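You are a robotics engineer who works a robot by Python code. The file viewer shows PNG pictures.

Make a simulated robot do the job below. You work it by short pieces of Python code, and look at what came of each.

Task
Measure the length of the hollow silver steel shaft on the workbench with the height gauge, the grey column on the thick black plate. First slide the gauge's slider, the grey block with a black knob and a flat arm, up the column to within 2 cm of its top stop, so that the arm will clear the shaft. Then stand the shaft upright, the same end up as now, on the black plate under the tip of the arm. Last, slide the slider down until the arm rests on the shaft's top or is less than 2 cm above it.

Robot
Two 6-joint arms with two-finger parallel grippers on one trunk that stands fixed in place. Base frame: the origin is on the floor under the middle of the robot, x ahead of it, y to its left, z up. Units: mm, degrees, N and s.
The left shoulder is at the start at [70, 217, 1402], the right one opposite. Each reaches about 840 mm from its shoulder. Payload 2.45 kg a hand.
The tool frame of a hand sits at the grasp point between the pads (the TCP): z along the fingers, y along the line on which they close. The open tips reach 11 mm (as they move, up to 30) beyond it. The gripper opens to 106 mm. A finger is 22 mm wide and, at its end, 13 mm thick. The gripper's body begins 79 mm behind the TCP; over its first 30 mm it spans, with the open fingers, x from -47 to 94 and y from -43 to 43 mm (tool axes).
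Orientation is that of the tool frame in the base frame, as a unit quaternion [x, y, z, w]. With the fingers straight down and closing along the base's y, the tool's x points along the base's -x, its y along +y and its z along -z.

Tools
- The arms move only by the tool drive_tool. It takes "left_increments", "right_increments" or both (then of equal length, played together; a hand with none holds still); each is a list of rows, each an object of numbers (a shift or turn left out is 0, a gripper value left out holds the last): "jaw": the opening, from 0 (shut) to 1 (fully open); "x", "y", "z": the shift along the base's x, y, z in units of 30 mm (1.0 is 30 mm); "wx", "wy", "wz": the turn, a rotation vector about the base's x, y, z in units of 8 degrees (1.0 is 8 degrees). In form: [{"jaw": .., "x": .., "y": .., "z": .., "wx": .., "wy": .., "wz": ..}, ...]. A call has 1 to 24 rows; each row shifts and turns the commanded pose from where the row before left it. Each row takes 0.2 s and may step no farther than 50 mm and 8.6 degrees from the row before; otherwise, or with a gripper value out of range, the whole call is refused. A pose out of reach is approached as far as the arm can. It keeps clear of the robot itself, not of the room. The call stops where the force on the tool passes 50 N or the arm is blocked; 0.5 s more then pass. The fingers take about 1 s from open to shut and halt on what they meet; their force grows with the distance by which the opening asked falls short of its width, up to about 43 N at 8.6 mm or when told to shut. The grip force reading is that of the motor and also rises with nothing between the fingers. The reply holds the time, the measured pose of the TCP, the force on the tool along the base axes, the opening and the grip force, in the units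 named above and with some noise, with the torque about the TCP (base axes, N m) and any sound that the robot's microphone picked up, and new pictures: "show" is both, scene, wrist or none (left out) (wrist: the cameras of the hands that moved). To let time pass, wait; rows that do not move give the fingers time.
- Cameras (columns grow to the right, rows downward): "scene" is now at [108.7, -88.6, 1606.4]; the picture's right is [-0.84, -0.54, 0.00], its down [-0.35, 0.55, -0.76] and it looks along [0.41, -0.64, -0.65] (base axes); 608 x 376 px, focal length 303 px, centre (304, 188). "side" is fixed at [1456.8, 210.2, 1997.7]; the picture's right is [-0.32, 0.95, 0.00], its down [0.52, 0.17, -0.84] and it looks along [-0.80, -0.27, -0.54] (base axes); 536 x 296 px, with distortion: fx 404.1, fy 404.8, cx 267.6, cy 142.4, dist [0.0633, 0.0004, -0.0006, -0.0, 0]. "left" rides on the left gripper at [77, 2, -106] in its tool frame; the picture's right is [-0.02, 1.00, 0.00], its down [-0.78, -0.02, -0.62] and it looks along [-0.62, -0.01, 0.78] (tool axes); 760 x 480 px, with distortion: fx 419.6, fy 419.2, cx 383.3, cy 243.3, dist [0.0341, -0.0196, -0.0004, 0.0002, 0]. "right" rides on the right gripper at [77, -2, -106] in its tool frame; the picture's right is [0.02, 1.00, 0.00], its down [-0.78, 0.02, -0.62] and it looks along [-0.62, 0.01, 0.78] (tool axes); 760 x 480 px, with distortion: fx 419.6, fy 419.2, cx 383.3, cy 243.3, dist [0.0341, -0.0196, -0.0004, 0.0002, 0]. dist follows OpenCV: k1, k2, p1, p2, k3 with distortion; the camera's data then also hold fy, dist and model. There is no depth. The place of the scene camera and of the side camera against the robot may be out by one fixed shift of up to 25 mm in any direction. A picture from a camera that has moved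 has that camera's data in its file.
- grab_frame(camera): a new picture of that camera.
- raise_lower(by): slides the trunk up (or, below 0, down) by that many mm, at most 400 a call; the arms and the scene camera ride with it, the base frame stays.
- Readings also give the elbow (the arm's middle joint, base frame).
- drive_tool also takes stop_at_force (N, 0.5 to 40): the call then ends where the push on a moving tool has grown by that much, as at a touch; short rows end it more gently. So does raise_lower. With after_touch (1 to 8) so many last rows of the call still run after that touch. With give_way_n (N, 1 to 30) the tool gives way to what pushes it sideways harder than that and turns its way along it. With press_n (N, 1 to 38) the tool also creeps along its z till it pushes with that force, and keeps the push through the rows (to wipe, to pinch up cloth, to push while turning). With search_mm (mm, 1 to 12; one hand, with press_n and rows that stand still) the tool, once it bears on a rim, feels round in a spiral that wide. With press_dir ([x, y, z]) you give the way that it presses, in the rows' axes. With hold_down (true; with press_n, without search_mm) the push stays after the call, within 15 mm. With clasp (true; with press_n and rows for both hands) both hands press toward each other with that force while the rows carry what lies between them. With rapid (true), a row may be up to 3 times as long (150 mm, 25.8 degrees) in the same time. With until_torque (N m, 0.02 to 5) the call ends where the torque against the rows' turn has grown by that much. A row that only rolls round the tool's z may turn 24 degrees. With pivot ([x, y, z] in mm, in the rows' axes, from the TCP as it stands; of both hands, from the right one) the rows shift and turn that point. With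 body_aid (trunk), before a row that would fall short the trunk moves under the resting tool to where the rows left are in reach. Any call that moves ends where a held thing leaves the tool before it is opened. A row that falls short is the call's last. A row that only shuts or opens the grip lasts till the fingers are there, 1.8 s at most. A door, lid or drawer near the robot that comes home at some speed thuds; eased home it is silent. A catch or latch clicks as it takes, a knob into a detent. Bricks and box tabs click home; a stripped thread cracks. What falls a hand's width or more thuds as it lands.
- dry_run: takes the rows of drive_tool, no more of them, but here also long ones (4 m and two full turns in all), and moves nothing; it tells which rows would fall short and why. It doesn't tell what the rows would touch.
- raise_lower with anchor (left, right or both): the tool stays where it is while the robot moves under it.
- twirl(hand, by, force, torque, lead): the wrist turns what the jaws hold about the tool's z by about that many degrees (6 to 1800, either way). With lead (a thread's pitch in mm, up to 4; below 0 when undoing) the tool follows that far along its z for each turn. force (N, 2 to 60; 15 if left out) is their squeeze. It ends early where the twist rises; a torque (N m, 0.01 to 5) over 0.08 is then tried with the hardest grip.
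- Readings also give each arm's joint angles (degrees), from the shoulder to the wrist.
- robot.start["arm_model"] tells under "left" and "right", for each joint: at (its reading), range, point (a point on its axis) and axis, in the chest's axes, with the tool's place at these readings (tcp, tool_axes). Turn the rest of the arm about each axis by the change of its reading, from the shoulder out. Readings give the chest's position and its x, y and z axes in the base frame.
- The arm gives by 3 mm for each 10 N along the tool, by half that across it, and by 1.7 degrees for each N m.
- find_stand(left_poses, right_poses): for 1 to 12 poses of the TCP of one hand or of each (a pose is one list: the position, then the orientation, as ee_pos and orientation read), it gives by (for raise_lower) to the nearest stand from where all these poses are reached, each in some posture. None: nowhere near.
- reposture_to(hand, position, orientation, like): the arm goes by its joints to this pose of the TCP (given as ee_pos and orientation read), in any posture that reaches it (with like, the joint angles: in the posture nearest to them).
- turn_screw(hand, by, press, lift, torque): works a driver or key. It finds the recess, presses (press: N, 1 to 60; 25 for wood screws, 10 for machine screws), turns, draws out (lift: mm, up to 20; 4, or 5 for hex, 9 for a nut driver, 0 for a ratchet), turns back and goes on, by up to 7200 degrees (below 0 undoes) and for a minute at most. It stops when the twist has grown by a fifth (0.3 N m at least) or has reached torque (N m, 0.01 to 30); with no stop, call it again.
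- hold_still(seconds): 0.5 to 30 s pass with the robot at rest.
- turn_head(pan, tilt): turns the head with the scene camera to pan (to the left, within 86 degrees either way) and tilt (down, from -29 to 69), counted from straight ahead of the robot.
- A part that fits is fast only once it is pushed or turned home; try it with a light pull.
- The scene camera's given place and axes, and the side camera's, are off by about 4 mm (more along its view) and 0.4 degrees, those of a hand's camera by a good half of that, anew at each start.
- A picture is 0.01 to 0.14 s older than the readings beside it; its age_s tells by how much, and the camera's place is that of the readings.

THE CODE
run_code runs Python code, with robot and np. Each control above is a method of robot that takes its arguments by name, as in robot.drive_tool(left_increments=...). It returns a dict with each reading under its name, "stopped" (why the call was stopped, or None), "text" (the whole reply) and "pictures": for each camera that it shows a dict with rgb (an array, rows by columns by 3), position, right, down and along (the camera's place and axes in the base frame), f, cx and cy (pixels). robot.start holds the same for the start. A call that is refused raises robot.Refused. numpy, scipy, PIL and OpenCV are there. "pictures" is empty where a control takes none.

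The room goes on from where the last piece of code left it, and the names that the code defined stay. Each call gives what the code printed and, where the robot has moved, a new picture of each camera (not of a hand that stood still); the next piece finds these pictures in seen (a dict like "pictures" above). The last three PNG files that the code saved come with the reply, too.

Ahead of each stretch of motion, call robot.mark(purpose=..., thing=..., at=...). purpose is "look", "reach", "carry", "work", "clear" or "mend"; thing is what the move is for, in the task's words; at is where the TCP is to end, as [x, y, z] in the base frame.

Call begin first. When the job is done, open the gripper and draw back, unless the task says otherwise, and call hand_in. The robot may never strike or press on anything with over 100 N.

Request:
begin()

```text
The code runs in /workdir/runs/start0.
time: 0.0
left_ee_pos: [402.6, 337.0, 1297.2]
left_orientation: [0.0, 1.0, 0.0, 0.0]
left_force: [-0.3, 0.5, 0.3]
left_torque: [-0.01, 0.02, -0.01]
left_width: 106.2
left_gripper_force: 0.2
left_joint angles: [-1.3, 134.8, 0.0, 118.5, 130.6, -69.2, 21.2]
left_elbow: [103.9, 430.4, 1612.3]
right_ee_pos: [278.1, -336.3, 1414.9]
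right_orientation: [-0.002, 1.0, -0.001, 0.001]
right_force: [0.7, 0.1, 0.0]
right_torque: [-0.02, 0.0, 0.0]
right_width: 105.9
right_gripper_force: 0.0
right_joint angles: [40.5, 109.5, 0.0, 127.0, 129.4, -111.4, 37.4]
right_elbow: [30.7, -495.0, 1499.0]
trunk travel left (down, up): [-875.0, 65.0]
chest position: [2.6, 0.0, 1402.4]
chest axes: [[1.0, 0.0, -0.0016], [0.0, 1.0, 0.0002], [0.0016, -0.0002, 1.0]]
head pan, tilt: [-57.5, 40.4]
at 0 s; pictures: scene, right, left, side
```

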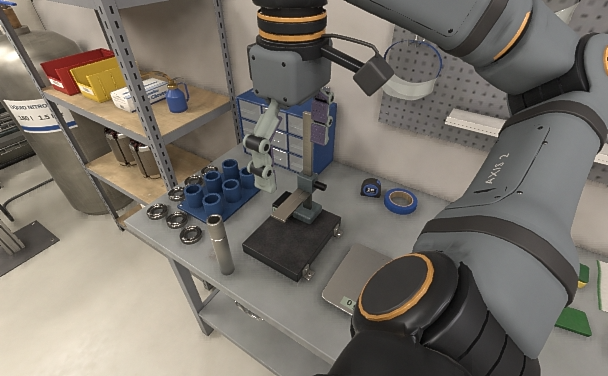

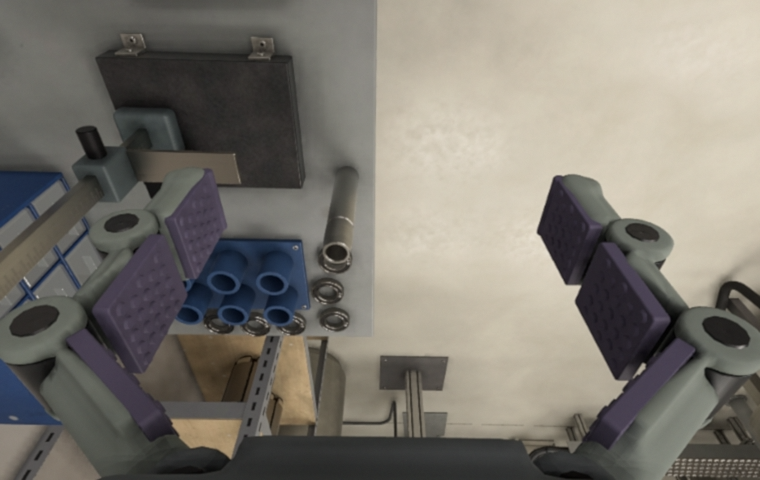

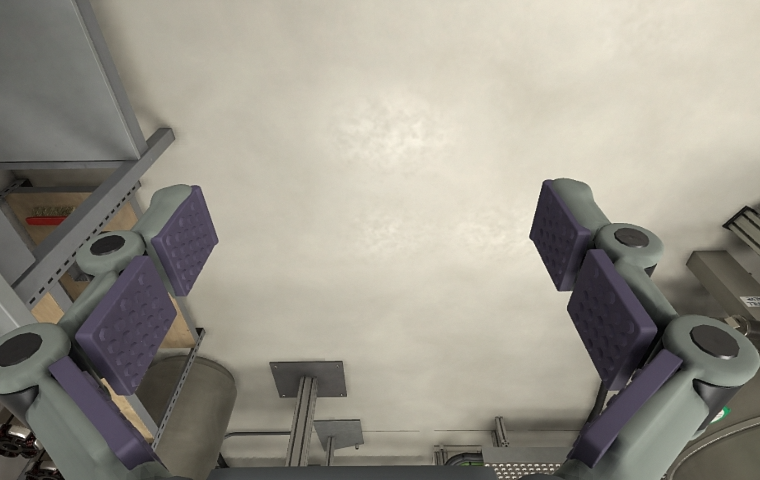

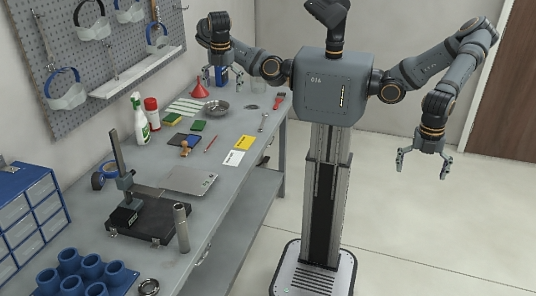

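```python
import cv2, json
from PIL import Image
S=robot.start
print(S.keys())
for k,p in S['pictures'].items():
    print(k,{a:(np.round(b,4).tolist() if not isinstance(b,(str,dict)) else b) for a,b in p.items() if a!='rgb'})
print(json.dumps(S['arm_model'],default=lambda o:np.round(o,3).tolist()))
def crop(pic,x0,y0,x1,y1,s,name,grid=True):
    im=pic['rgb'] if isinstance(pic,dict) else pic
    c=cv2.resize(np.ascontiguousarray(im[y0:y1,x0:x1]),None,fx=s,fy=s,interpolation=cv2.INTER_CUBIC)
    if grid:
        st=10 if s>=5 else 20
        for x in range((x0//st+1)*st,x1,st):
            X=int((x-x0+.5)*s); cv2.line(c,(X,0),(X,8),(255,255,0),1)
            if x%(2*st)==0: cv2.putText(c,str(x),(X-12,20),0,0.4,(255,255,0),1)
        for y in range((y0//st+1)*st,y1,st):
            Y=int((y-y0+.5)*s); cv2.line(c,(0,Y),(8,Y),(255,255,0),1)
            if y%(2*st)==0: cv2.putText(c,str(y),(10,Y+4),0,0.4,(255,255,0),1)
    Image.fromarray(c).save(name)
P0=S['pictures']
crop(P0['scene'],190,80,370,300,5,'a.png')
crop(P0['right'],0,20,380,300,3,'b.png')
crop(P0['side'],80,115,230,270,7,'c.png')
```

```text
dict_keys(['stopped', 'text', 'time', 'left_ee_pos', 'left_orientation', 'left_force', 'left_torque', 'left_width', 'left_gripper_force', 'left_joint angles', 'left_elbow', 'right_ee_pos', 'right_orientation', 'right_force', 'right_torque', 'right_width', 'right_gripper_force', 'right_joint angles', 'right_elbow', 'trunk travel left (down, up)', 'chest position', 'chest axes', 'head pan, tilt', 'pictures', 'arm_model'])
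scene {'position': [108.7, -88.6, 1606.4], 'right': [-0.8438, -0.5367, 0.0013], 'down': [-0.3494, 0.5475, -0.7604], 'along': [0.4074, -0.642, -0.6495], 'f': 303.3, 'cx': 304.0, 'cy': 188.0, 'age_s': 0.072}
right {'position': [200.0, -339.7, 1520.1], 'right': [-0.0222, 0.9997, -0.0024], 'down': [0.7809, 0.0188, 0.6244], 'along': [0.6243, 0.012, -0.7811], 'f': 419.6, 'cx': 383.3, 'cy': 243.3, 'fy': 419.2, 'dist': [0.0341, -0.0196, -0.0004, 0.0002, 0.0], 'model': 'radial', 'age_s': 0.093}
left {'position': [324.4, 340.1, 1402.9], 'right': [0.0221, 0.9998, 0.0003], 'down': [0.7837, -0.0175, 0.6209], 'along': [0.6207, -0.0135, -0.7839], 'f': 419.6, 'cx': 383.3, 'cy': 243.3, 'fy': 419.2, 'dist': [0.0341, -0.0196, -0.0004, 0.0002, 0.0], 'model': 'radial', 'age_s': 0.103}
side {'position': [1456.8, 210.2, 1997.7], 'right': [-0.3187, 0.9478, 0.0], 'down': [0.5152, 0.1733, -0.8394], 'along': [-0.7956, -0.2675, -0.5436], 'f': 404.1, 'cx': 267.6, 'cy': 142.4, 'fy': 404.8, 'dist': [0.0633, 0.0004, -0.0006, -0.0, 0.0], 'model': 'radial', 'age_s': 0.084}
{"left": {"at": [-1.27, 134.8, 0.0, 118.45, 130.64, -69.16, 21.17], "range": [[-66.0, 170.0], [-23.0, 147.0], [0.0, 0.0], [2.0, 144.0], [-164.0, 164.0], [-115.0, 55.0], [-172.0, 172.0]], "point": [[67.7, 147.9, 0.5], [67.7, 216.9, 0.5], [69.0, 280.3, 63.4], [101.6, 428.2, 209.5], [206.1, 411.7, 191.1], [397.3, 337.6, 113.5], [397.4, 337.6, 58.5]], "axis": [[0.0, -1.0, 0.0002], [0.9998, 0.0, -0.0206], [0.0, 0.0, 0.0], [-0.0146, 0.7045, -0.7096], [-0.8721, 0.3381, 0.3536], [-0.3616, -0.9323, -0.0003], [-0.0021, 0.0005, 1.0]], "slides": [false, false, false, false, false, false, false], "tcp": [397.7, 337.5, -103.5], "tool_axes": [[-1.0, 0.0004, -0.0021], [0.0004, 1.0, -0.0005], [0.0021, -0.0005, -1.0]]}, "right": {"at": [40.46, 109.49, 0.0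, 126.98, 129.38, -111.35, 37.4], "range": [[-66.0, 170.0], [-23.0, 147.0], [0.0, 0.0], [2.0, 144.0], [-164.0, 164.0], [-115.0, 55.0], [-172.0, 172.0]], "point": [[67.7, -147.4, 0.6], [67.7, -216.4, 0.6], [48.4, -300.6, 23.2], [25.7, -496.9, 95.3], [110.1, -460.7, 150.7], [271.8, -336.4, 231.1], [272.1, -336.5, 176.1]], "axis": [[0.0, -1.0, 0.0002], [-0.7599, -0.0001, -0.6501], [0.0, 0.0, 0.0], [-0.6128, 0.3338, 0.7162], [0.7375, 0.5671, 0.3668], [0.6081, -0.7938, 0.0045], [0.005, -0.0018, -1.0]], "slides": [false, false, false, false, false, false, false], "tcp": [272.9, -336.8, 14.1], "tool_axes": [[-1.0, -0.001, -0.005], [-0.001, 1.0, -0.0018], [0.005, -0.0018, -1.0]]}}
at 0 s; pictures: a.png, b.png, c.png
```

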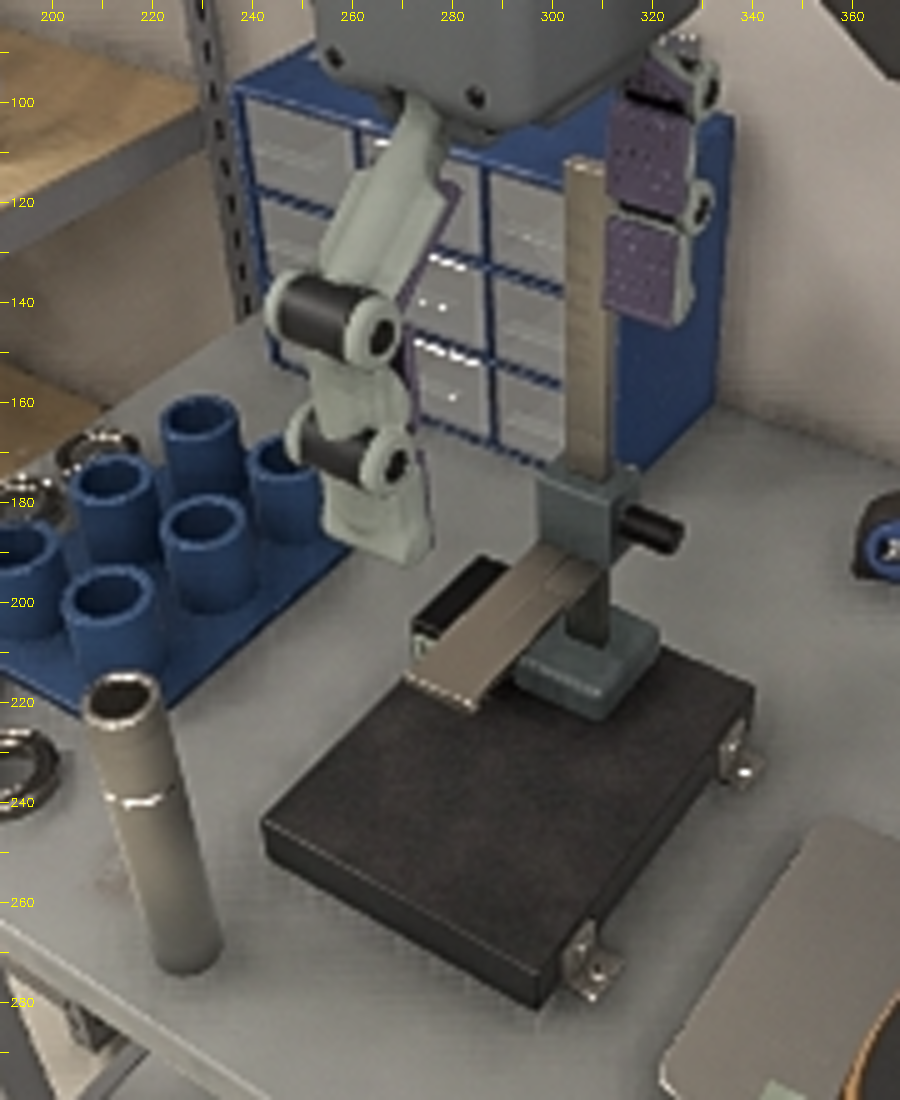

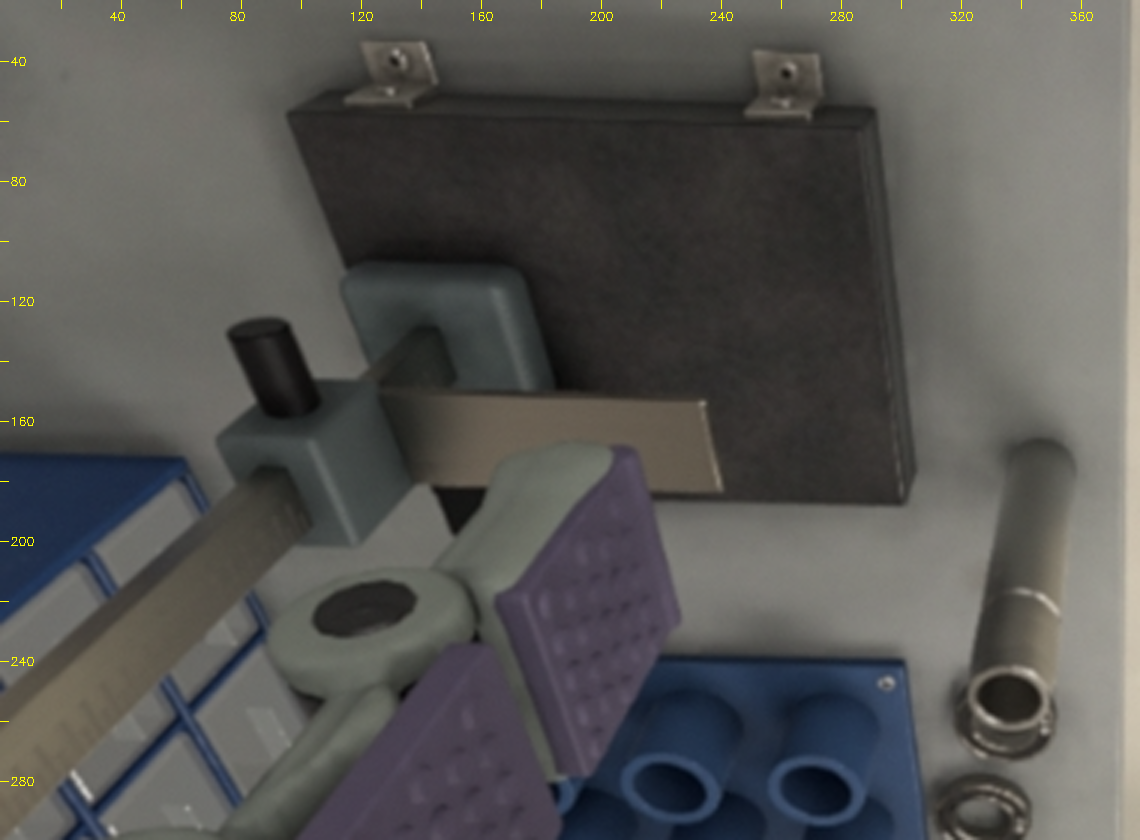

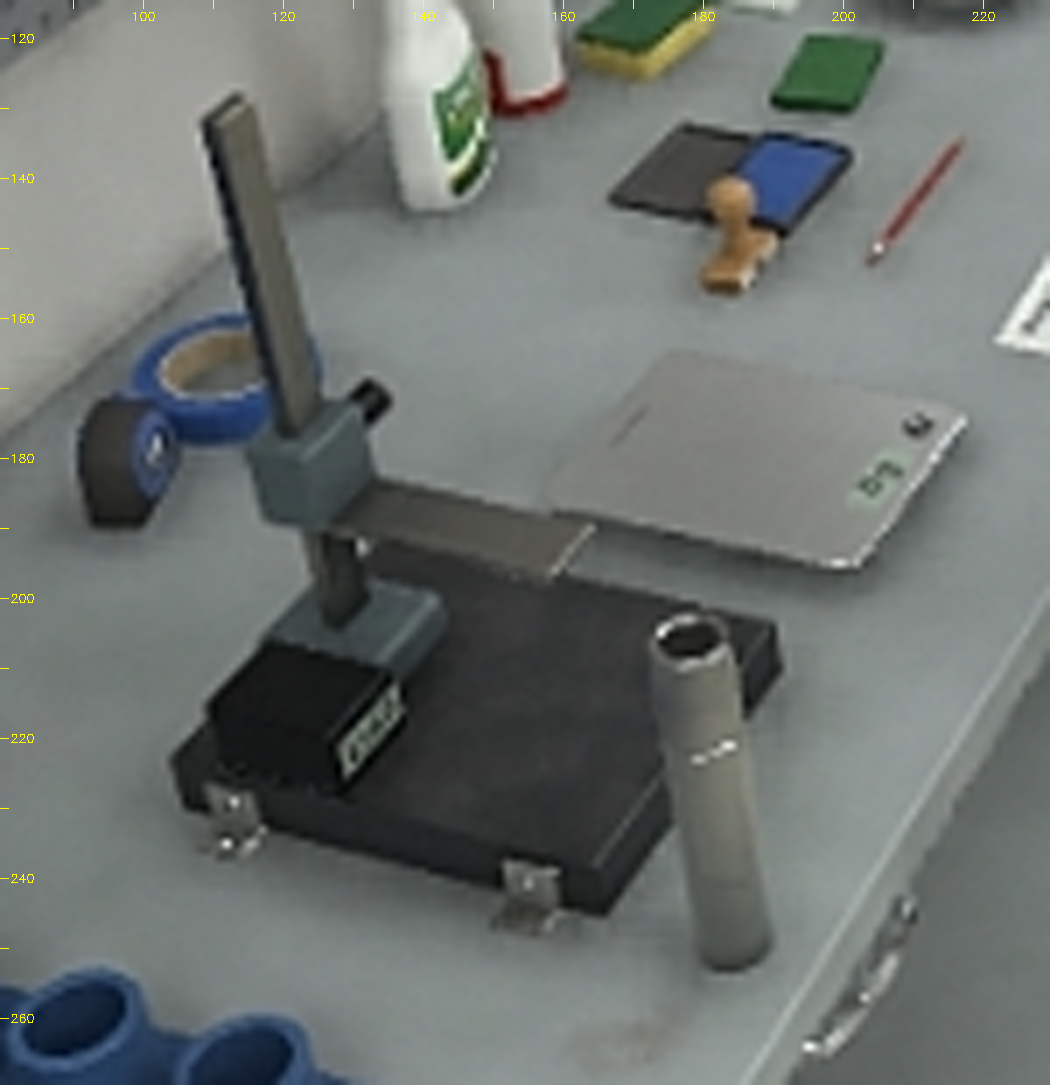

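```python
from scipy.spatial.transform import Rotation as R
from scipy.optimize import least_squares
def cam(p):
    K=np.array([[p['f'],0,p['cx']],[0,p.get('fy',p['f']),p['cy']],[0,0,1.]])
    d=np.array(p.get('dist',[0]*5),float)
    M=np.array([p['right'],p['down'],p['along']],float)
    return K,d,M,np.array(p['position'],float)
def ray(p,uv):
    K,d,M,o=cam(p)
    n=cv2.undistortPoints(np.array([[uv]],float),K,d)[0,0]
    v=M.T@np.array([n[0],n[1],1]); return o,v/np.linalg.norm(v)
def proj(p,X):
    K,d,M,o=cam(p)
    X=np.atleast_2d(np.array(X,float))
    return cv2.projectPoints((X-o)@M.T,np.zeros(3),np.zeros(3),K,d)[0][:,0]
def tri(obs):
    A=np.zeros((3,3));b=np.zeros(3)
    for p,uv in obs:
        o,v=ray(p,uv);Q=np.eye(3)-np.outer(v,v);A+=Q;b+=Q@o
    X=np.linalg.solve(A,b)
    return X,[np.round(proj(p,X)[0]-uv,1).tolist() for p,uv in obs]
def onz(p,uv,z):
    o,v=ray(p,uv);return o+v*(z-o[2])/v[2]
sc,rt,sd=P0['scene'],P0['right'],P0['side']
F={'pl+x+y':[(sc,(242.1,243.9)),(rt,(301.2,187.2)),(sd,(164.9,239.1))],
'pl-x+y':[(sc,(297.5,273.9)),(rt,(288.8,62.2)),(sd,(190.4,203.4))],
'pl-x-y':[(sc,(340.5,216.7)),(rt,(95.5,57.5))],
'tip+x':[(sc,(270.5,215.1)),(rt,(240.2,182.8)),(sd,(158.5,196.9))],
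'tip-x':[(sc,(283.9,221.5)),(rt,(234.5,153.5)),(sd,(164.4,189.6))],
'shafttop':[(sc,(213.9,219.1)),(rt,(335.5,252.2)),(sd,(178.2,205.9))],
'coltop':[(sc,(306.5,112.5)),(sd,(111.8,130.5))],
'knob':[(sc,(323.9,187.1)),(rt,(85.5,128.8)),(sd,(133,170.5))]}
for k,o in F.items():
    X,e=tri(o);print(k,X.round(1),e)
    if len(o)==3:
        print('    sc-rt',tri(o[:2])[0].round(1),'rt-sd',tri(o[1:])[0].round(1),'sc-sd',tri([o[0],o[2]])[0].round(1))
```

```text
pl+x+y [ 576.6 -477.3  895.3] [[-1.0, -0.6], [-2.1, -1.3], [0.9, 0.2]]
    sc-rt [ 569.2 -471.8  905.9] rt-sd [ 578.8 -476.1  898. ] sc-sd [ 575.  -480.6  892.5]
pl-x+y [ 376.5 -476.6  898.2] [[-0.4, 0.3], [-4.5, 1.3], [1.4, 0.2]]
    sc-rt [ 367.9 -465.3  921. ] rt-sd [ 377.  -475.9  898.2] sc-sd [ 377.  -480.8  897.1]
pl-x-y [ 382.6 -749.   879.3] [[0.3, 0.1], [0.6, 0.8]]
tip+x [ 499.  -532.  1015.6] [[-0.3, -1.4], [-0.9, -1.5], [0.8, 0.6]]
    sc-rt [ 502.5 -533.7 1008.8] rt-sd [ 500.5 -532.  1018.5] sc-sd [ 497.5 -533.5 1014. ]
tip-x [ 455.3 -532.4 1015.1] [[-0.5, -1.5], [-2.0, -1.6], [1.1, 0.7]]
    sc-rt [ 456.3 -531.7 1011.4] rt-sd [ 457.2 -532.1 1018.4] sc-sd [ 453.5 -534.9 1013.2]
shafttop [ 571.7 -402.5 1071.8] [[-1.6, -1.1], [-2.7, -2.3], [1.0, 0.2]]
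    sc-rt [ 562.5 -397.4 1081.6] rt-sd [ 574.8 -401.1 1074.8] sc-sd [ 569.5 -406.  1068.5]
coltop [ 480.2 -687.8 1258.3] [[0.6, -1.4], [0.6, 0.9]]
knob [ 418.3 -689.9 1040.1] [[1.0, -1.4], [1.3, 0.6], [0.8, 0.8]]
    sc-rt [ 430.6 -709.9 1014.1] rt-sd [ 417.4 -691.8 1041.8] sc-sd [ 419.  -688.8 1040.6]
at 0 s; pictures: none, as the robot has not moved
```

```python
AM=S['arm_model']['right']
q0=np.array(AM['at']);rng=np.array(AM['range']);pts=np.array(AM['point']);axs=np.array(AM['axis'])
def fk(q,chest=np.array([2.6,0,1402.4])):
    Rm=np.eye(3);t=np.zeros(3);J=[]
    for i in range(7):
        J.append(Rm@pts[i]+t+chest)
        if i==2: continue
        Ri=R.from_rotvec(np.radians(q[i]-q0[i])*axs[i]/np.linalg.norm(axs[i])).as_matrix()
        t=Rm@(pts[i]-Ri@pts[i])+t;Rm=Rm@Ri
    return Rm@np.array(AM['tcp'])+t+chest,Rm@np.array(AM['tool_axes']).T,np.array(J)
idx=[0,1,3,4,5,6]
def ik(p,Rt,qi,chest=np.array([2.6,0,1402.4])):
    def f(x):
        q=np.zeros(7);q[idx]=x;a,b,_=fk(q,chest)
        return np.r_[a-p,200*R.from_matrix(Rt@b.T).as_rotvec()]
    r=least_squares(f,np.clip(np.array(qi)[idx],rng[idx,0]+.01,rng[idx,1]-.01),bounds=(rng[idx,0],rng[idx,1]))
    q=np.zeros(7);q[idx]=r.x;return q,np.linalg.norm(r.fun)
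def ori(tilt,yaw=0):
    # tilt: fingers below horizontal; yaw about z
    return (R.from_euler('z',yaw,degrees=True)*R.from_euler('y',-(90-tilt),degrees=True)*R.from_quat([0,1,0,0])).as_matrix()
print(ori(30).round(2))
for dz in (0,-150):
  ch=np.array([2.6,0,1402.4+dz])
  for tilt in (20,35):
    print('dz',dz,'tilt',tilt)
    q=q0.copy()
    p0,R0,_=fk(q,ch)
    for p in ([370,-688,1080],[465,-688,1045],[465,-688,1235],[380,-688,1235],[470,-402,1030],[572,-402,1010],[477,-550,1040],[390,-550,1060]):
        Rt=ori(tilt);rv=R.from_matrix(Rt@R0.T).as_rotvec();mx=0
        for s in np.linspace(0.1,1,10):
            q,e=ik(p0+(np.array(p)-p0)*s,R.from_rotvec(rv*s).as_matrix()@R0,q,ch);mx=max(mx,e)
        p0,R0=np.array(p,float),Rt
        print(p,q.round(0),round(e,1),round(mx,1),fk(q,ch)[2][3].round(0))
crop(sd,180,0,480,200,4,'a.png')
crop(sc,220,0,440,200,5,'b.png')
crop(rt,0,150,760,480,2,'c.png')
```

```text
[[-0.5   0.    0.87]
 [ 0.    1.    0.  ]
 [-0.87  0.   -0.5 ]]
dz 0 tilt 20
[370, -688, 1080] [  -6.   64.    0.   25.  164.  -71. -108.] 53.4 162.7 [  86. -485. 1272.]
[465, -688, 1045] [ -10.   63.    0.   46.  164.  -42. -105.] 9.5 50.3 [  77. -481. 1264.]
[465, -688, 1235] [ -9.  84.   0.  45. 164. -56. -85.] 56.6 56.6 [  94. -512. 1366.]
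[380, -688, 1235] [ -6.  81.   0.  26. 164. -80. -92.] 85.6 85.6 [  95. -510. 1354.]
[470, -402, 1030] [-66. 108.   0. 113. 125.  54. -26.] 11.9 120.5 [ 168. -499. 1414.]
[572, -402, 1010] [-66. 131.   0. 102. 139.  46. -12.] 50.6 50.6 [ 261. -440. 1456.]
[477, -550, 1040] [-61.  96.   0.  89.  95.  41.   2.] 0.0 44.7 [ 113. -512. 1393.]
[390, -550, 1060] [-66.  86.   0.  87.  81.  55.   5.] 44.5 44.5 [  63. -513. 1367.]
dz 0 tilt 35
[370, -688, 1080] [-25.  76.   0.  42. 164. -57. -93.] 54.0 142.2 [  67. -505. 1326.]
[465, -688, 1045] [-23.  74.   0.  59. 156. -30. -85.] 0.0 49.5 [  67. -503. 1317.]
[465, -688, 1235] [ -8.  90.   0.  49. 143. -57. -63.] 48.7 48.7 [ 100. -514. 1399.]
[380, -688, 1235] [-15.  90.   0.  32. 158. -77. -78.] 82.7 82.7 [  99. -514. 1395.]
[470, -402, 1030] [-48.  90.   0. 116. 151.  29. -64.] 0.0 113.6 [  90. -514. 1381.]
[572, -402, 1010] [-66. 136.   0. 100. 146.  35. -11.] 22.2 22.2 [ 279. -421. 1464.]
[477, -550, 1040] [-47.  90.   0.  88.  78.  14.  13.] 19.8 19.8 [  90. -514. 1381.]
[390, -550, 1060] [-65.  90.   0.  83.  75.  44.  16.] 76.8 76.8 [  83. -514. 1376.]
dz -150 tilt 20
[370, -688, 1080] [ -6.  80.   0.  24. 164. -82. -93.] 87.1 149.4 [  95. -510. 1199.]
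[465, -688, 1045] [-10.  80.   0.  46. 164. -53. -89.] 50.0 84.5 [  90. -509. 1195.]
[465, -688, 1235] [ 20.  90.   0.  46. 130. -68. -56.] 58.0 63.3 [  98. -514. 1263.]
[380, -688, 1235] [ 31.  90.   0.  31. 126. -89. -65.] 87.2 87.2 [  96. -514. 1268.]
[470, -402, 1030] [-41.  89.   0. 129. 147.  55. -65.] 65.1 159.3 [  90. -514. 1231.]
[572, -402, 1010] [-40. 108.   0. 114. 146.  35. -41.] 0.0 59.3 [ 153. -499. 1306.]
[477, -550, 1040] [-44.  90.   0.  79.  62.  42.  30.] 92.1 92.1 [  92. -514. 1232.]
[390, -550, 1060] [-48.  83.   0.  74.  56.  55.  31.] 146.5 146.5 [  65. -512. 1208.]
dz -150 tilt 35
[370, -688, 1080] [-20.  90.   0.  31. 163. -78. -81.] 85.1 128.6 [  98. -514. 1243.]
[465, -688, 1045] [-19.  90.   0.  51. 157. -50. -72.] 43.7 82.1 [  98. -514. 1243.]
[465, -688, 1235] [ 28.  90.   0.  55. 107. -75. -38.] 34.3 49.7 [  96. -514. 1267.]
[380, -688, 1235] [ 40.  90.   0.  44. 103. -94. -47.] 68.2 68.2 [  93. -514. 1272.]
[470, -402, 1030] [-21.  90.   0. 130.  22. -55.  73.] 68.2 128.0 [  98. -514. 1242.]
[572, -402, 1010] [ -8.  69.   0. 113.  40. -41.  34.] 0.0 61.6 [  84. -495. 1144.]
[477, -550, 1040] [-12.  90.   0.  78. 119. -42. -31.] 92.6 92.6 [  99. -514. 1247.]
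[390, -550, 1060] [-15.  90.   0.  56. 149. -70. -65.] 150.6 150.6 [  99. -514. 1245.]
at 0 s; pictures: a.png, b.png, c.png
```

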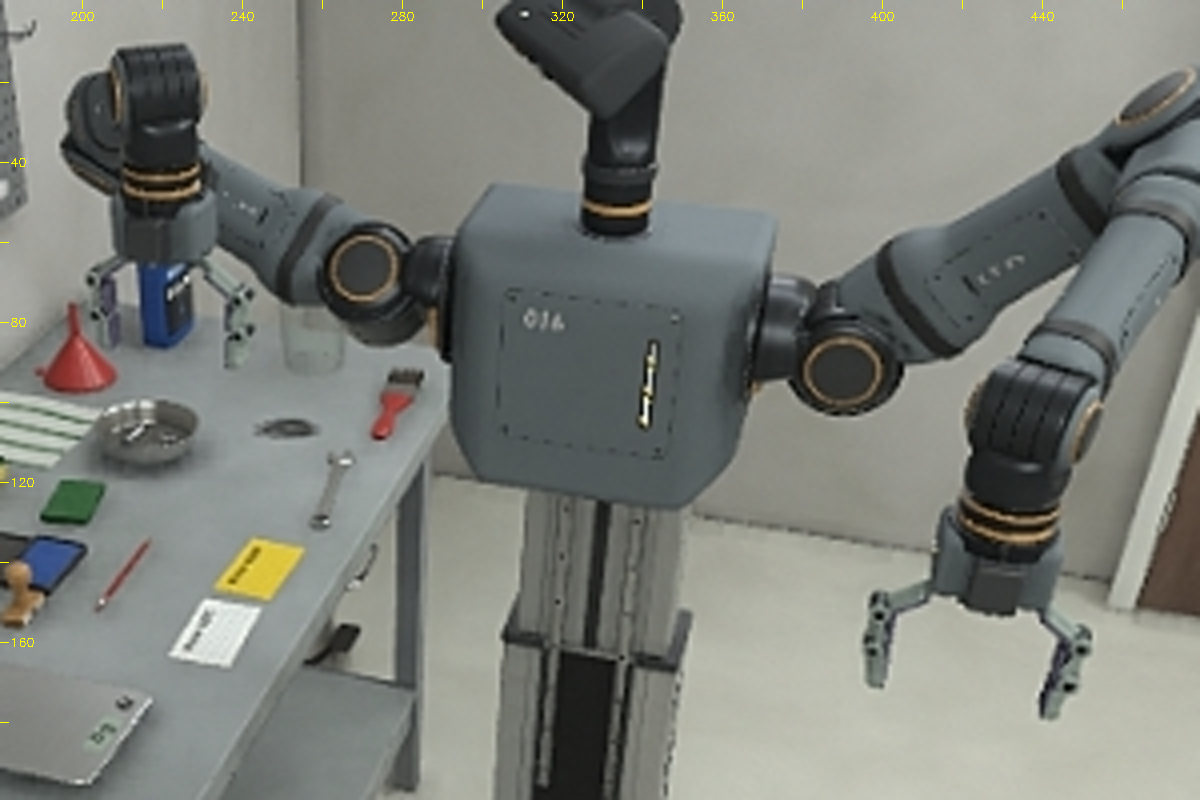

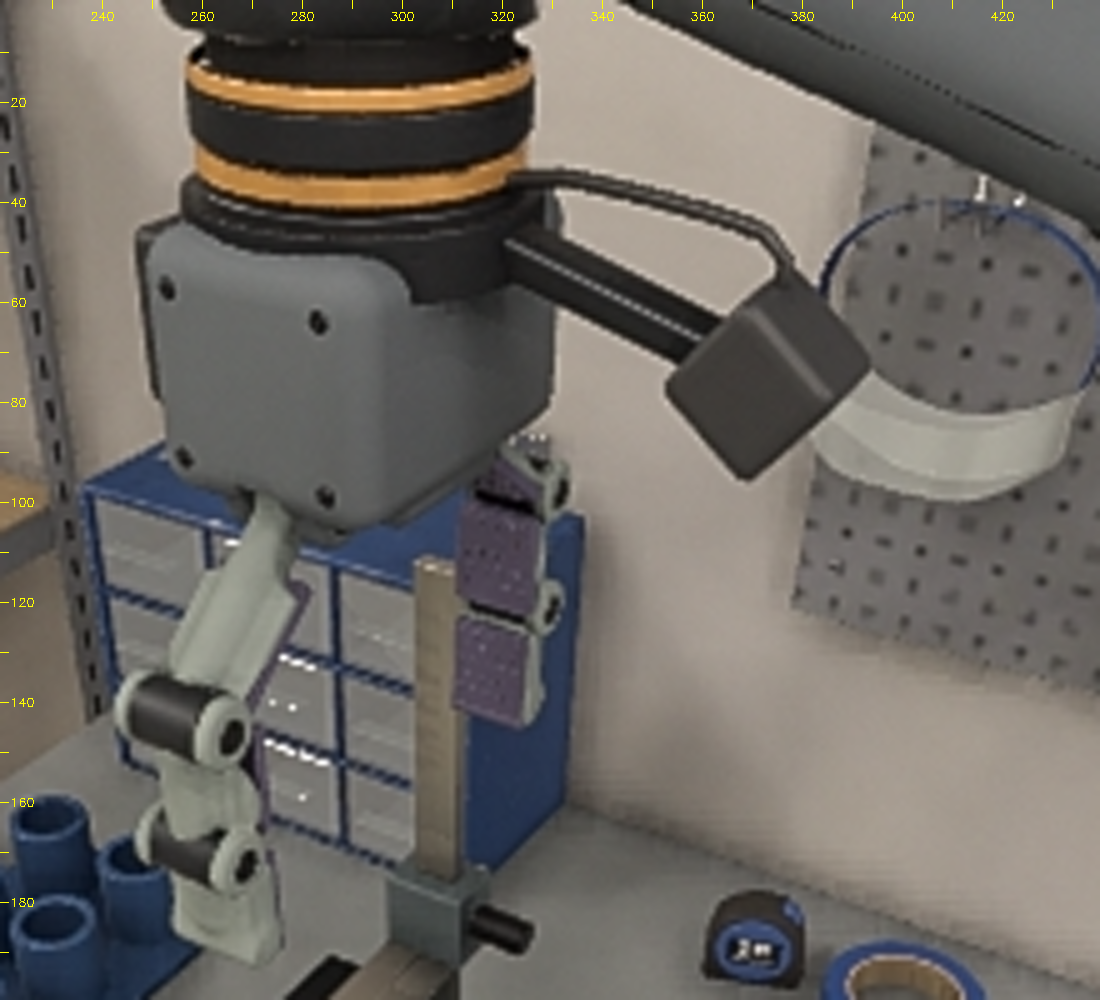

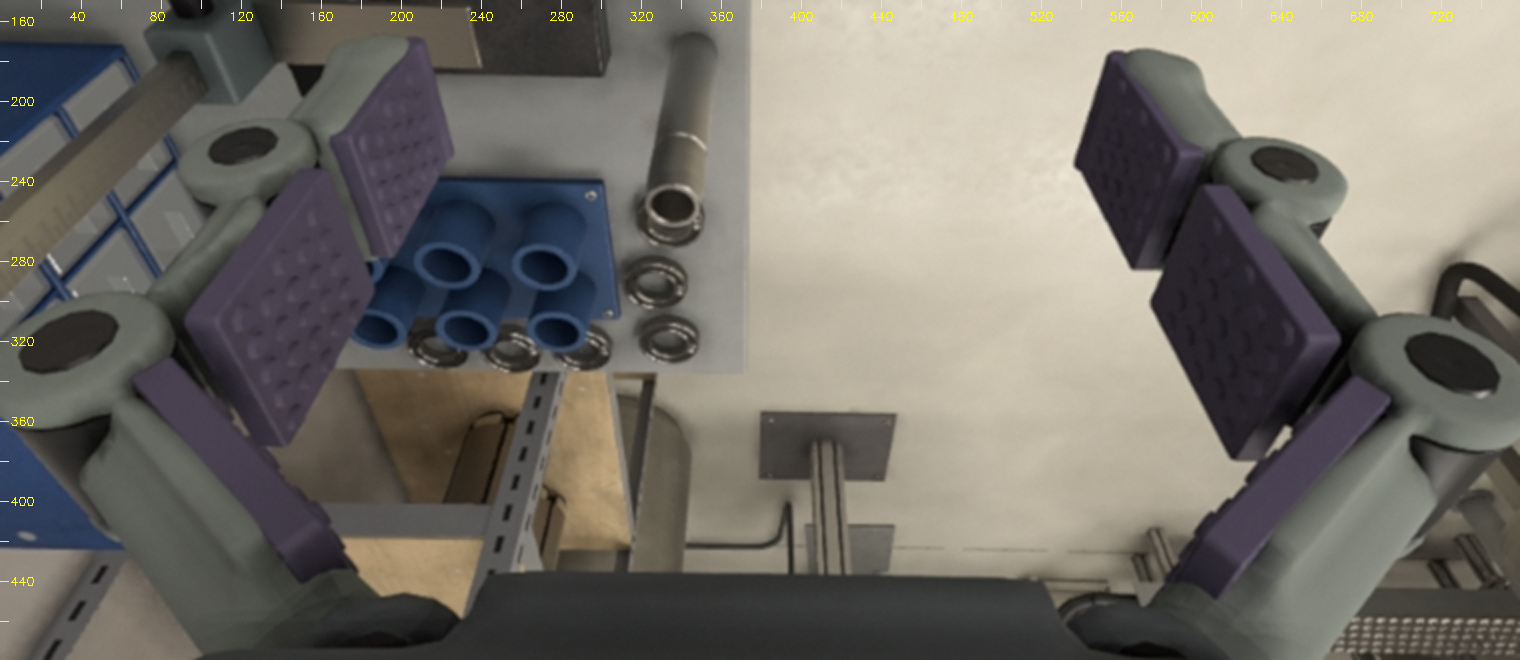

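```python
def path(poses,q,ch,verbose=True,n=8):
    p0,R0,_=fk(q,ch);out=[]
    for p,Rt in poses:
        rv=R.from_matrix(Rt@R0.T).as_rotvec();mx=0
        for s in np.linspace(1/n,1,n):
            q,e=ik(p0+(np.array(p)-p0)*s,R.from_rotvec(rv*s).as_matrix()@R0,q,ch);mx=max(mx,e)
        p0,R0=np.array(p,float),Rt
        if verbose: print(p,q.round(0),round(e,1),round(mx,1),fk(q,ch)[2][3].round(0))
        out.append((q,e,mx))
    return out
def allik(p,Rt,ch,n=30):
    sol=[];rs=np.random.RandomState(0)
    for i in range(n):
        q,e=ik(np.array(p,float),Rt,rs.uniform(rng[:,0],rng[:,1]),ch)
        if e<0.5 and not any(np.abs(q-s).max()<2 for s in sol): sol.append(q)
    return sol
print(np.linalg.norm(pts[3]-pts[1]),np.linalg.norm(pts[5]-pts[3]))
for dz in (0,60):
  ch=np.array([2.6,0,1402.4+dz])
  for tilt in (45,55,65):
    print('dz',dz,'tilt',tilt)
    for p in ([430,-688,1045],[430,-688,1140],[430,-688,1235],[455,-688,1055],[455,-688,1245]):
        print('  ',p,[s.round(0).astype(int).tolist() for s in allik(p,ori(tilt),ch,14)])
```

```text
299.0189626093971 323.6774629164039
dz 0 tilt 45
   [430, -688, 1045] []
   [430, -688, 1140] []
   [430, -688, 1235] []
   [455, -688, 1055] [[-38, 88, 0, 63, 164, -28, -77], [-40, 90, 0, 63, -11, 28, 99]]
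   [455, -688, 1245] []
dz 0 tilt 55
   [430, -688, 1045] []
   [430, -688, 1140] []
   [430, -688, 1235] []
   [455, -688, 1055] [[-16, 79, 0, 61, 113, -43, -45]]
   [455, -688, 1245] []
dz 0 tilt 65
   [430, -688, 1045] [[-12, 78, 0, 60, 100, -53, -37]]
   [430, -688, 1140] []
   [430, -688, 1235] []
   [455, -688, 1055] [[5, 70, 0, 56, 85, -62, -37]]
   [455, -688, 1245] []
dz 60 tilt 45
   [430, -688, 1045] [[-17, 68, 0, 54, 130, -35, -71], [-17, 68, 0, 54, -50, 35, 109]]
   [430, -688, 1140] []
   [430, -688, 1235] []
   [455, -688, 1055] [[-8, 65, 0, 52, 118, -38, -65], [-8, 65, 0, 52, -62, 38, 115]]
   [455, -688, 1245] []
dz 60 tilt 55
   [430, -688, 1045] [[-10, 67, 0, 54, 107, -43, -53]]
   [430, -688, 1140] []
   [430, -688, 1235] []
   [455, -688, 1055] [[0, 64, 0, 51, 97, -48, -50]]
   [455, -688, 1245] []
dz 60 tilt 65
   [430, -688, 1045] [[2, 64, 0, 51, 85, -56, -43]]
   [430, -688, 1140] []
   [430, -688, 1235] []
   [455, -688, 1055] [[12, 60, 0, 46, 77, -60, -44]]
   [455, -688, 1245] []
at 0 s; pictures: none, as the robot has not moved
```

```python
def avg(camn,n=6):
    ps=[robot.grab_frame(camera=camn)['pictures'][camn] for i in range(n)]
    p=dict(ps[-1]);p['rgb']=np.mean([q['rgb'] for q in ps],0).round().astype(np.uint8)
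    for k in ('position','right','down','along'): p[k]=np.mean([q[k] for q in ps],0)
    return p
sc,rt,sd=avg('scene'),avg('right'),avg('side')
def gam(p,g=0.7): return (255*(p['rgb']/255.)**g).astype(np.uint8)
crop(gam(sc),260,160,345,235,12,'a.png')
crop(gam(rt),60,95,200,215,8,'b.png')
crop(gam(sd),100,160,175,235,13,'c.png')
def tool(r,h='right'):
    return np.array(r[h+'_ee_pos']),R.from_quat(r[h+'_orientation']).as_matrix()
pT,RT=tool(S)
def ontooly(p,uv,y,pT,RT):
    o,v=ray(p,uv);o=RT.T@(o-pT);v=RT.T@v;return o+v*(y-o[1])/v[1]
for uv in [(211,168.5),(226,226),(193,277),(171,219)]: print(ontooly(rt,uv,-53,pT,RT).round(1))
for uv in [(554,175),(537,231),(566,283),(591,228)]: print(ontooly(rt,uv,53,pT,RT).round(1))
```

```text
[ 16.8 -53.    5.7]
[ -4.  -53.    5.3]
[ -0.7 -53.  -22.3]
[ 18.6 -53.  -22.7]
[11.3 53.  15.1]
[-11.1  53.   14.8]
[ -9.2  53.  -13.8]
[ 12.2  53.  -15. ]
at 0 s; pictures: a.png, b.png, c.png
```

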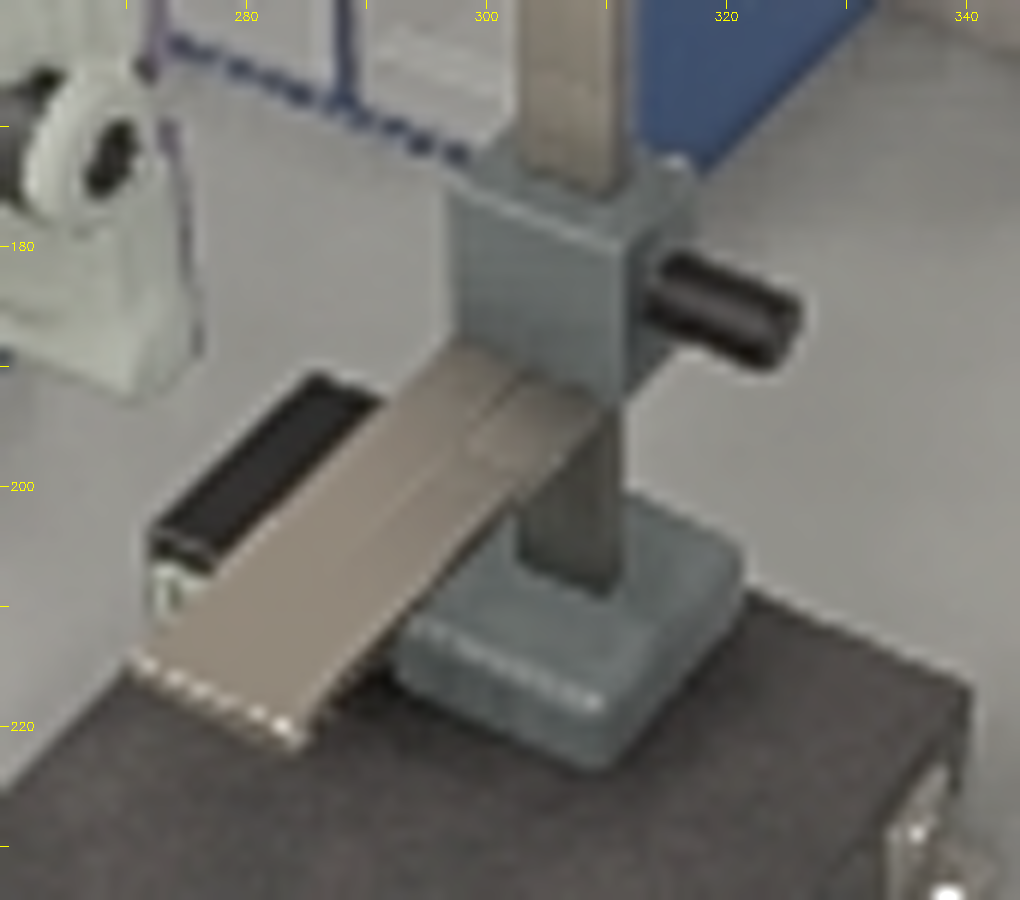

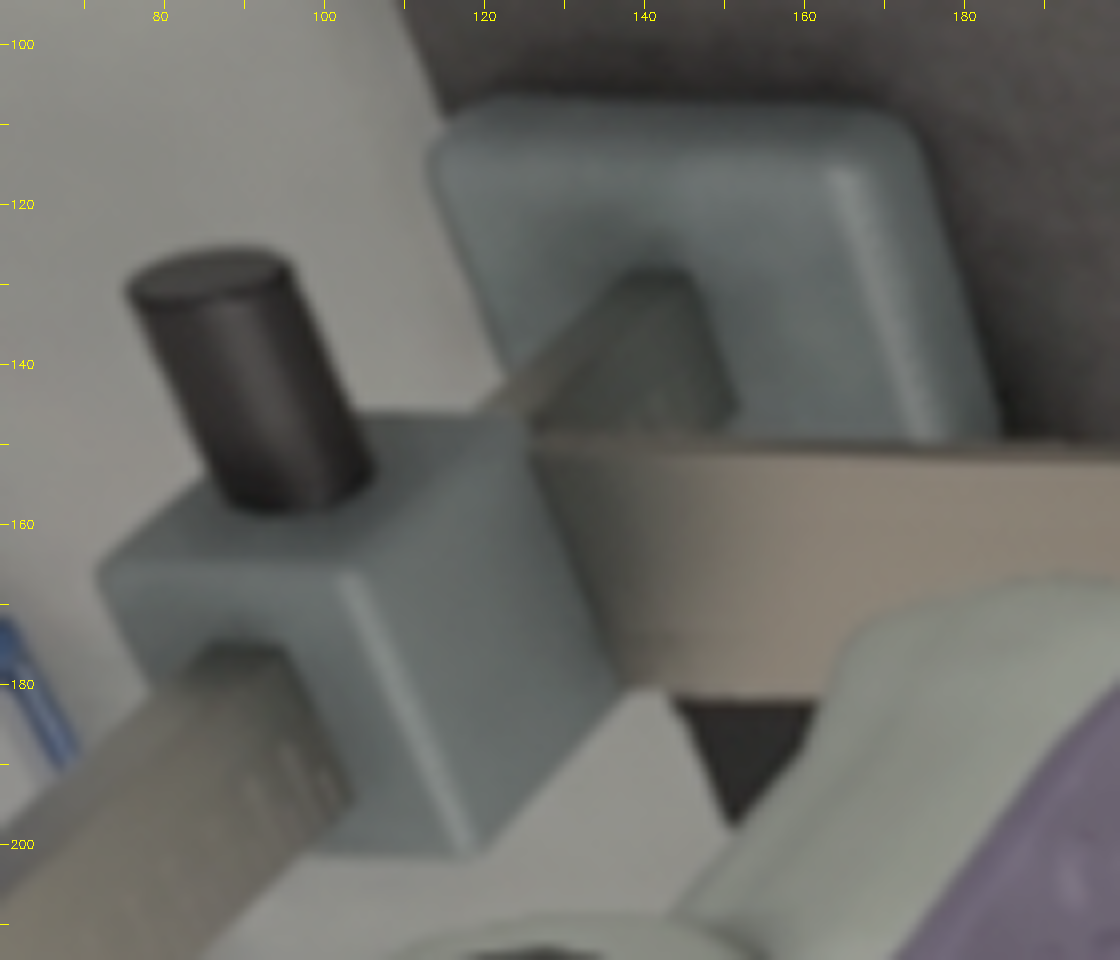

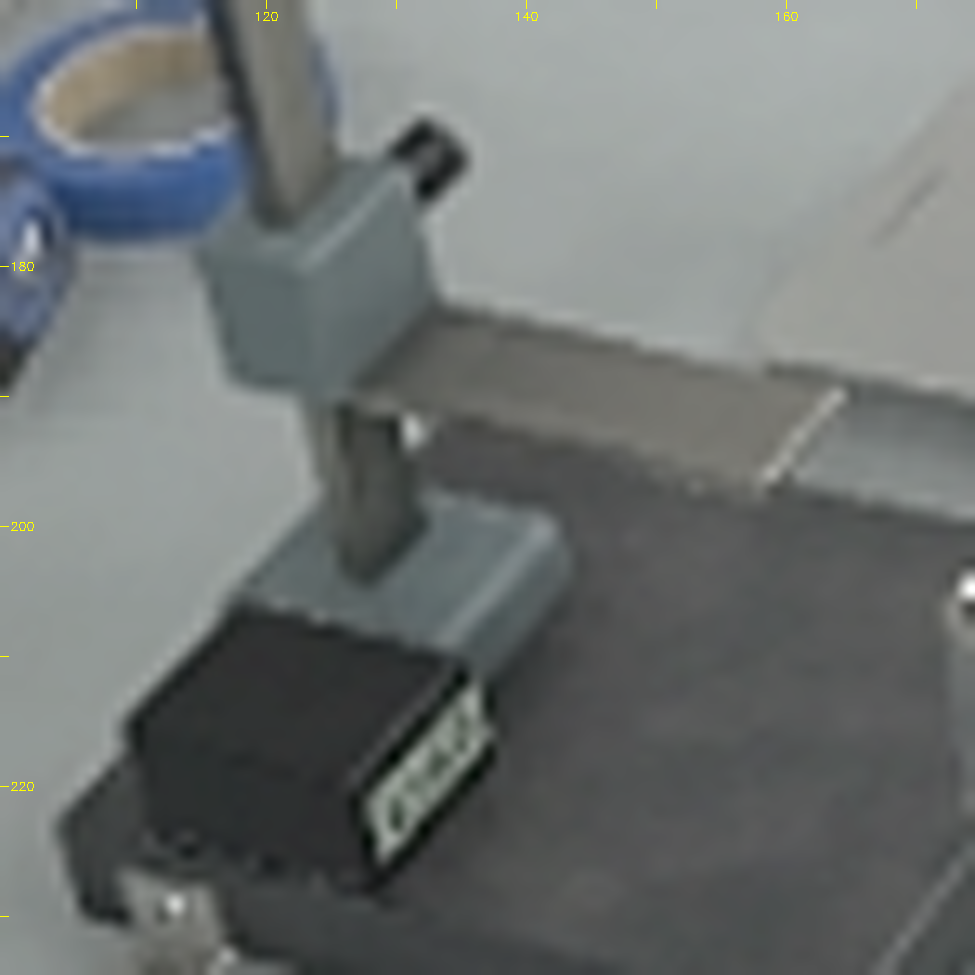

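```python
def adj(p,d,w):
    q=dict(p);Rr=R.from_rotvec(np.radians(w)).as_matrix()
    q['position']=np.array(p['position'])+d
    for k in('right','down','along'): q[k]=Rr@np.array(p[k])
    return q
# wrist camera correction is kept in tool axes
def wadj(p,RT,d,w): return adj(p,RT@d,RT@w)
names=['cx','cy','yaw','zp','px0','px1','py0','py1','bw','bd','zb0','zb1','zk','kl','aw','al','za','zc','sx','sy','sz','zt','tipz','padl']
init=dict(cx=478,cy=-688,yaw=0,zp=897,px0=-100,px1=100,py0=-50,py1=210,bw=26,bd=19,zb0=1010,zb1=1060,zk=1042,kl=60,aw=22,al=156,za=1015,zc=1258,sx=572,sy=-402,sz=1072,zt=867,tipz=11,padl=28)
def G(m,x,y,z):
    a=np.radians(m['yaw']);return np.array([m['cx']+x*np.cos(a)-y*np.sin(a),m['cy']+x*np.sin(a)+y*np.cos(a),z])
OB=[
(lambda m:G(m,m['px1'],m['py1'],m['zp']),dict(sc=(242.1,243.9),rt=(301.2,187.2),sd=(164.9,239.1))),
(lambda m:G(m,m['px0'],m['py1'],m['zp']),dict(sc=(297.5,273.9),rt=(287.5,62.2),sd=(190.4,203.4))),
(lambda m:G(m,m['px0'],m['py0'],m['zp']),dict(sc=(340.5,216.7),rt=(95.5,57.5))),
(lambda m:G(m,m['px1'],m['py0'],m['zp']),dict(sd=(103.8,223.0))),
(lambda m:G(m,m['px0'],m['py1'],m['zt']),dict(sc=(297.3,281.5),rt=(291,55.5))),
(lambda m:G(m,m['px1'],m['py1'],m['zt']),dict(sc=(243,251.5),sd=(166,245.3))),
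(lambda m:G(m,m['aw'],m['al'],m['za']),dict(sc=(270.5,214.6),rt=(240.2,182.8),sd=(158.2,196.7))),
(lambda m:G(m,-m['aw'],m['al'],m['za']),dict(sc=(284.2,220.8),rt=(234.5,153.5),sd=(164.3,189.5))),
(lambda m:G(m,-m['bw'],m['bd'],m['zb1']),dict(sc=(311.3,179.9),rt=(103,165.8),sd=(130.7,172.2))),
(lambda m:G(m,m['bw'],m['bd'],m['zb1']),dict(sc=(296.8,174.3),rt=(118.5,201.8),sd=(122.6,179.7))),
(lambda m:G(m,-m['bw'],-m['bd'],m['zb1']),dict(sc=(317.2,173.3),rt=(71.4,165.8))),
(lambda m:G(m,m['bw'],-m['bd'],m['zb1']),dict(sd=(114.7,178.3))),
(lambda m:G(m,-m['bw'],m['bd'],m['zb0']),dict(sc=(311.6,193.3),rt=(124.8,146.3))),
(lambda m:G(m,m['bw'],m['bd'],m['zb0']),dict(sd=(124.3,190.1),rt=(138,180.5))),
(lambda m:G(m,-m['kl'],0,m['zk']),dict(sc=(324.7,187),rt=(85.8,129.3),sd=(133.3,170.9))),
(lambda m:G(m,-m['bw'],0,m['zk']),dict(sc=(315.2,183.3),rt=(96.8,154.3))),
(lambda m:G(m,0,0,m['zc']),dict(sc=(306.5,112.5),sd=(111.8,130.5))),
(lambda m:np.array([m['sx'],m['sy'],m['sz']]),dict(sc=(213.9,219.1),rt=(335.5,252.2),sd=(178.2,205.9))),
(lambda m:np.array([m['sx'],m['sy'],m['zt']]),dict(sc=(226.9,268.5),rt=(346.5,175.5),sd=(184.4,249.2))),
(lambda m:pT+RT@[11,-53,m['tipz']],dict(rt=(211,168.5),sc=(323,144.6))),
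(lambda m:pT+RT@[-11,-53,m['tipz']],dict(rt=(226,226),sc=(310,141.8))),
(lambda m:pT+RT@[-11,-53,m['tipz']-m['padl']],dict(rt=(193,277),sc=(310.7,122.8))),
(lambda m:pT+RT@[11,-53,m['tipz']-m['padl']],dict(rt=(171,219),sc=(324.3,125.2))),
(lambda m:pT+RT@[11,53,m['tipz']],dict(rt=(554,175))),
(lambda m:pT+RT@[-11,53,m['tipz']],dict(rt=(537,231))),
(lambda m:pT+RT@[-11,53,m['tipz']-m['padl']],dict(rt=(566,283))),
(lambda m:pT+RT@[11,53,m['tipz']-m['padl']],dict(rt=(591,228))),
]
def unpack(x):
    m=dict(zip(names,x[:len(names)]));c=x[len(names):]
    cams=dict(sc=adj(sc,c[0:3]+c[3:6],c[6:9]),sd=adj(sd,c[0:3]+c[9:12],c[12:15]),rt=wadj(rt,RT,c[15:18],c[18:21]))
    return m,c,cams
sig=np.array([12]*3+[3]*3+[.3]*3+[3]*3+[.3]*3+[2]*3+[.2]*3)
def res(x):
    m,c,cams=unpack(x);r=[]
    for i,(f,o) in enumerate(OB):
        for k,uv in o.items(): r+=list((proj(cams[k],f(m))[0]-uv)/(1.5 if i>=19 else 0.6))
    return np.r_[r,c/sig,(m['tipz']-11)/1.]
sol=least_squares(res,np.r_[[init[n] for n in names],np.zeros(21)])
m,c,cams=unpack(sol.x);sdv=np.sqrt(np.diag(np.linalg.inv(sol.jac.T@sol.jac)))
for i,n in enumerate(names): print(n,round(m[n],1),'+-',round(sdv[i],1),end='; ')
print();print(c.round(2),np.sqrt(np.mean(sol.fun**2)))
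for f,o in OB: print({k:(proj(cams[k],f(m))[0]-uv).round(1).tolist() for k,uv in o.items()})
```

```text
cx 474.6 +- 2.0; cy -678.0 +- 2.7; yaw 0.2 +- 0.2; zp 911.6 +- 3.9; px0 -98.3 +- 1.0; px1 99.3 +- 1.1; py0 -48.4 +- 1.4; py1 209.9 +- 1.7; bw 25.0 +- 0.4; bd 17.9 +- 0.4; zb0 1026.8 +- 3.5; zb1 1078.5 +- 3.2; zk 1054.4 +- 3.4; kl 58.8 +- 0.8; aw 21.4 +- 0.5; al 155.5 +- 1.3; za 1031.9 +- 3.4; zc 1273.4 +- 2.8; sx 568.3 +- 2.3; sy -395.1 +- 1.5; sz 1084.8 +- 2.9; zt 877.4 +- 4.0; tipz 10.8 +- 0.9; padl 27.2 +- 0.5; 
[-7.1   6.54 16.77 -0.28  0.48  2.04  0.22 -0.31  0.13 -0.16 -0.07 -0.99
  0.21 -0.13 -0.09 -4.06  2.53  1.25  0.14 -0.   -0.09] 0.8184426250861137
{'sc': [-0.4, 0.0], 'rt': [0.6, -0.0], 'sd': [-0.1, -0.5]}
{'sc': [-0.4, 0.6], 'rt': [-0.7, 0.3], 'sd': [-0.1, 0.2]}
{'sc': [0.1, -0.3], 'rt': [0.1, -0.4]}
{'sd': [0.1, 0.0]}
{'sc': [0.0, 0.0], 'rt': [0.1, 0.1]}
{'sc': [0.3, -0.4], 'sd': [-0.0, -0.1]}
{'sc': [0.1, -0.2], 'rt': [0.4, -0.1], 'sd': [0.1, -0.0]}
{'sc': [-0.9, -0.3], 'rt': [-0.5, -0.3], 'sd': [0.1, -0.0]}
{'sc': [0.1, 0.0], 'rt': [-0.5, -0.1], 'sd': [0.1, -0.2]}
{'sc': [0.0, -0.0], 'rt': [0.2, 0.1], 'sd': [0.1, 0.2]}
{'sc': [0.5, 0.1], 'rt': [-0.3, -0.8]}
{'sd': [-0.4, -0.3]}
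{'sc': [-0.4, 0.2], 'rt': [-0.7, -0.3]}
{'sd': [1.1, 0.7], 'rt': [-0.0, 0.2]}
{'sc': [-0.3, -0.0], 'rt': [0.1, -0.2], 'sd': [-0.3, 0.2]}
{'sc': [-0.8, -0.2], 'rt': [1.1, 1.5]}
{'sc': [0.9, 0.1], 'sd': [-0.1, -0.2]}
{'sc': [-0.3, 0.2], 'rt': [-0.0, 0.1], 'sd': [-0.4, 0.2]}
{'sc': [0.9, 0.4], 'rt': [0.2, 0.1], 'sd': [-0.1, -0.1]}
{'rt': [-2.3, -1.7], 'sc': [1.1, -0.1]}
{'rt': [-1.5, -0.8], 'sc': [0.1, -1.9]}
{'rt': [3.0, 4.1], 'sc': [-0.4, -0.7]}
{'rt': [2.5, -0.8], 'sc': [0.6, 1.3]}
{'rt': [1.5, -1.7]}
{'rt': [0.4, -0.3]}
{'rt': [-1.6, 4.1]}
{'rt': [-1.7, -2.4]}
at 0 s; pictures: none, as the robot has not moved
```

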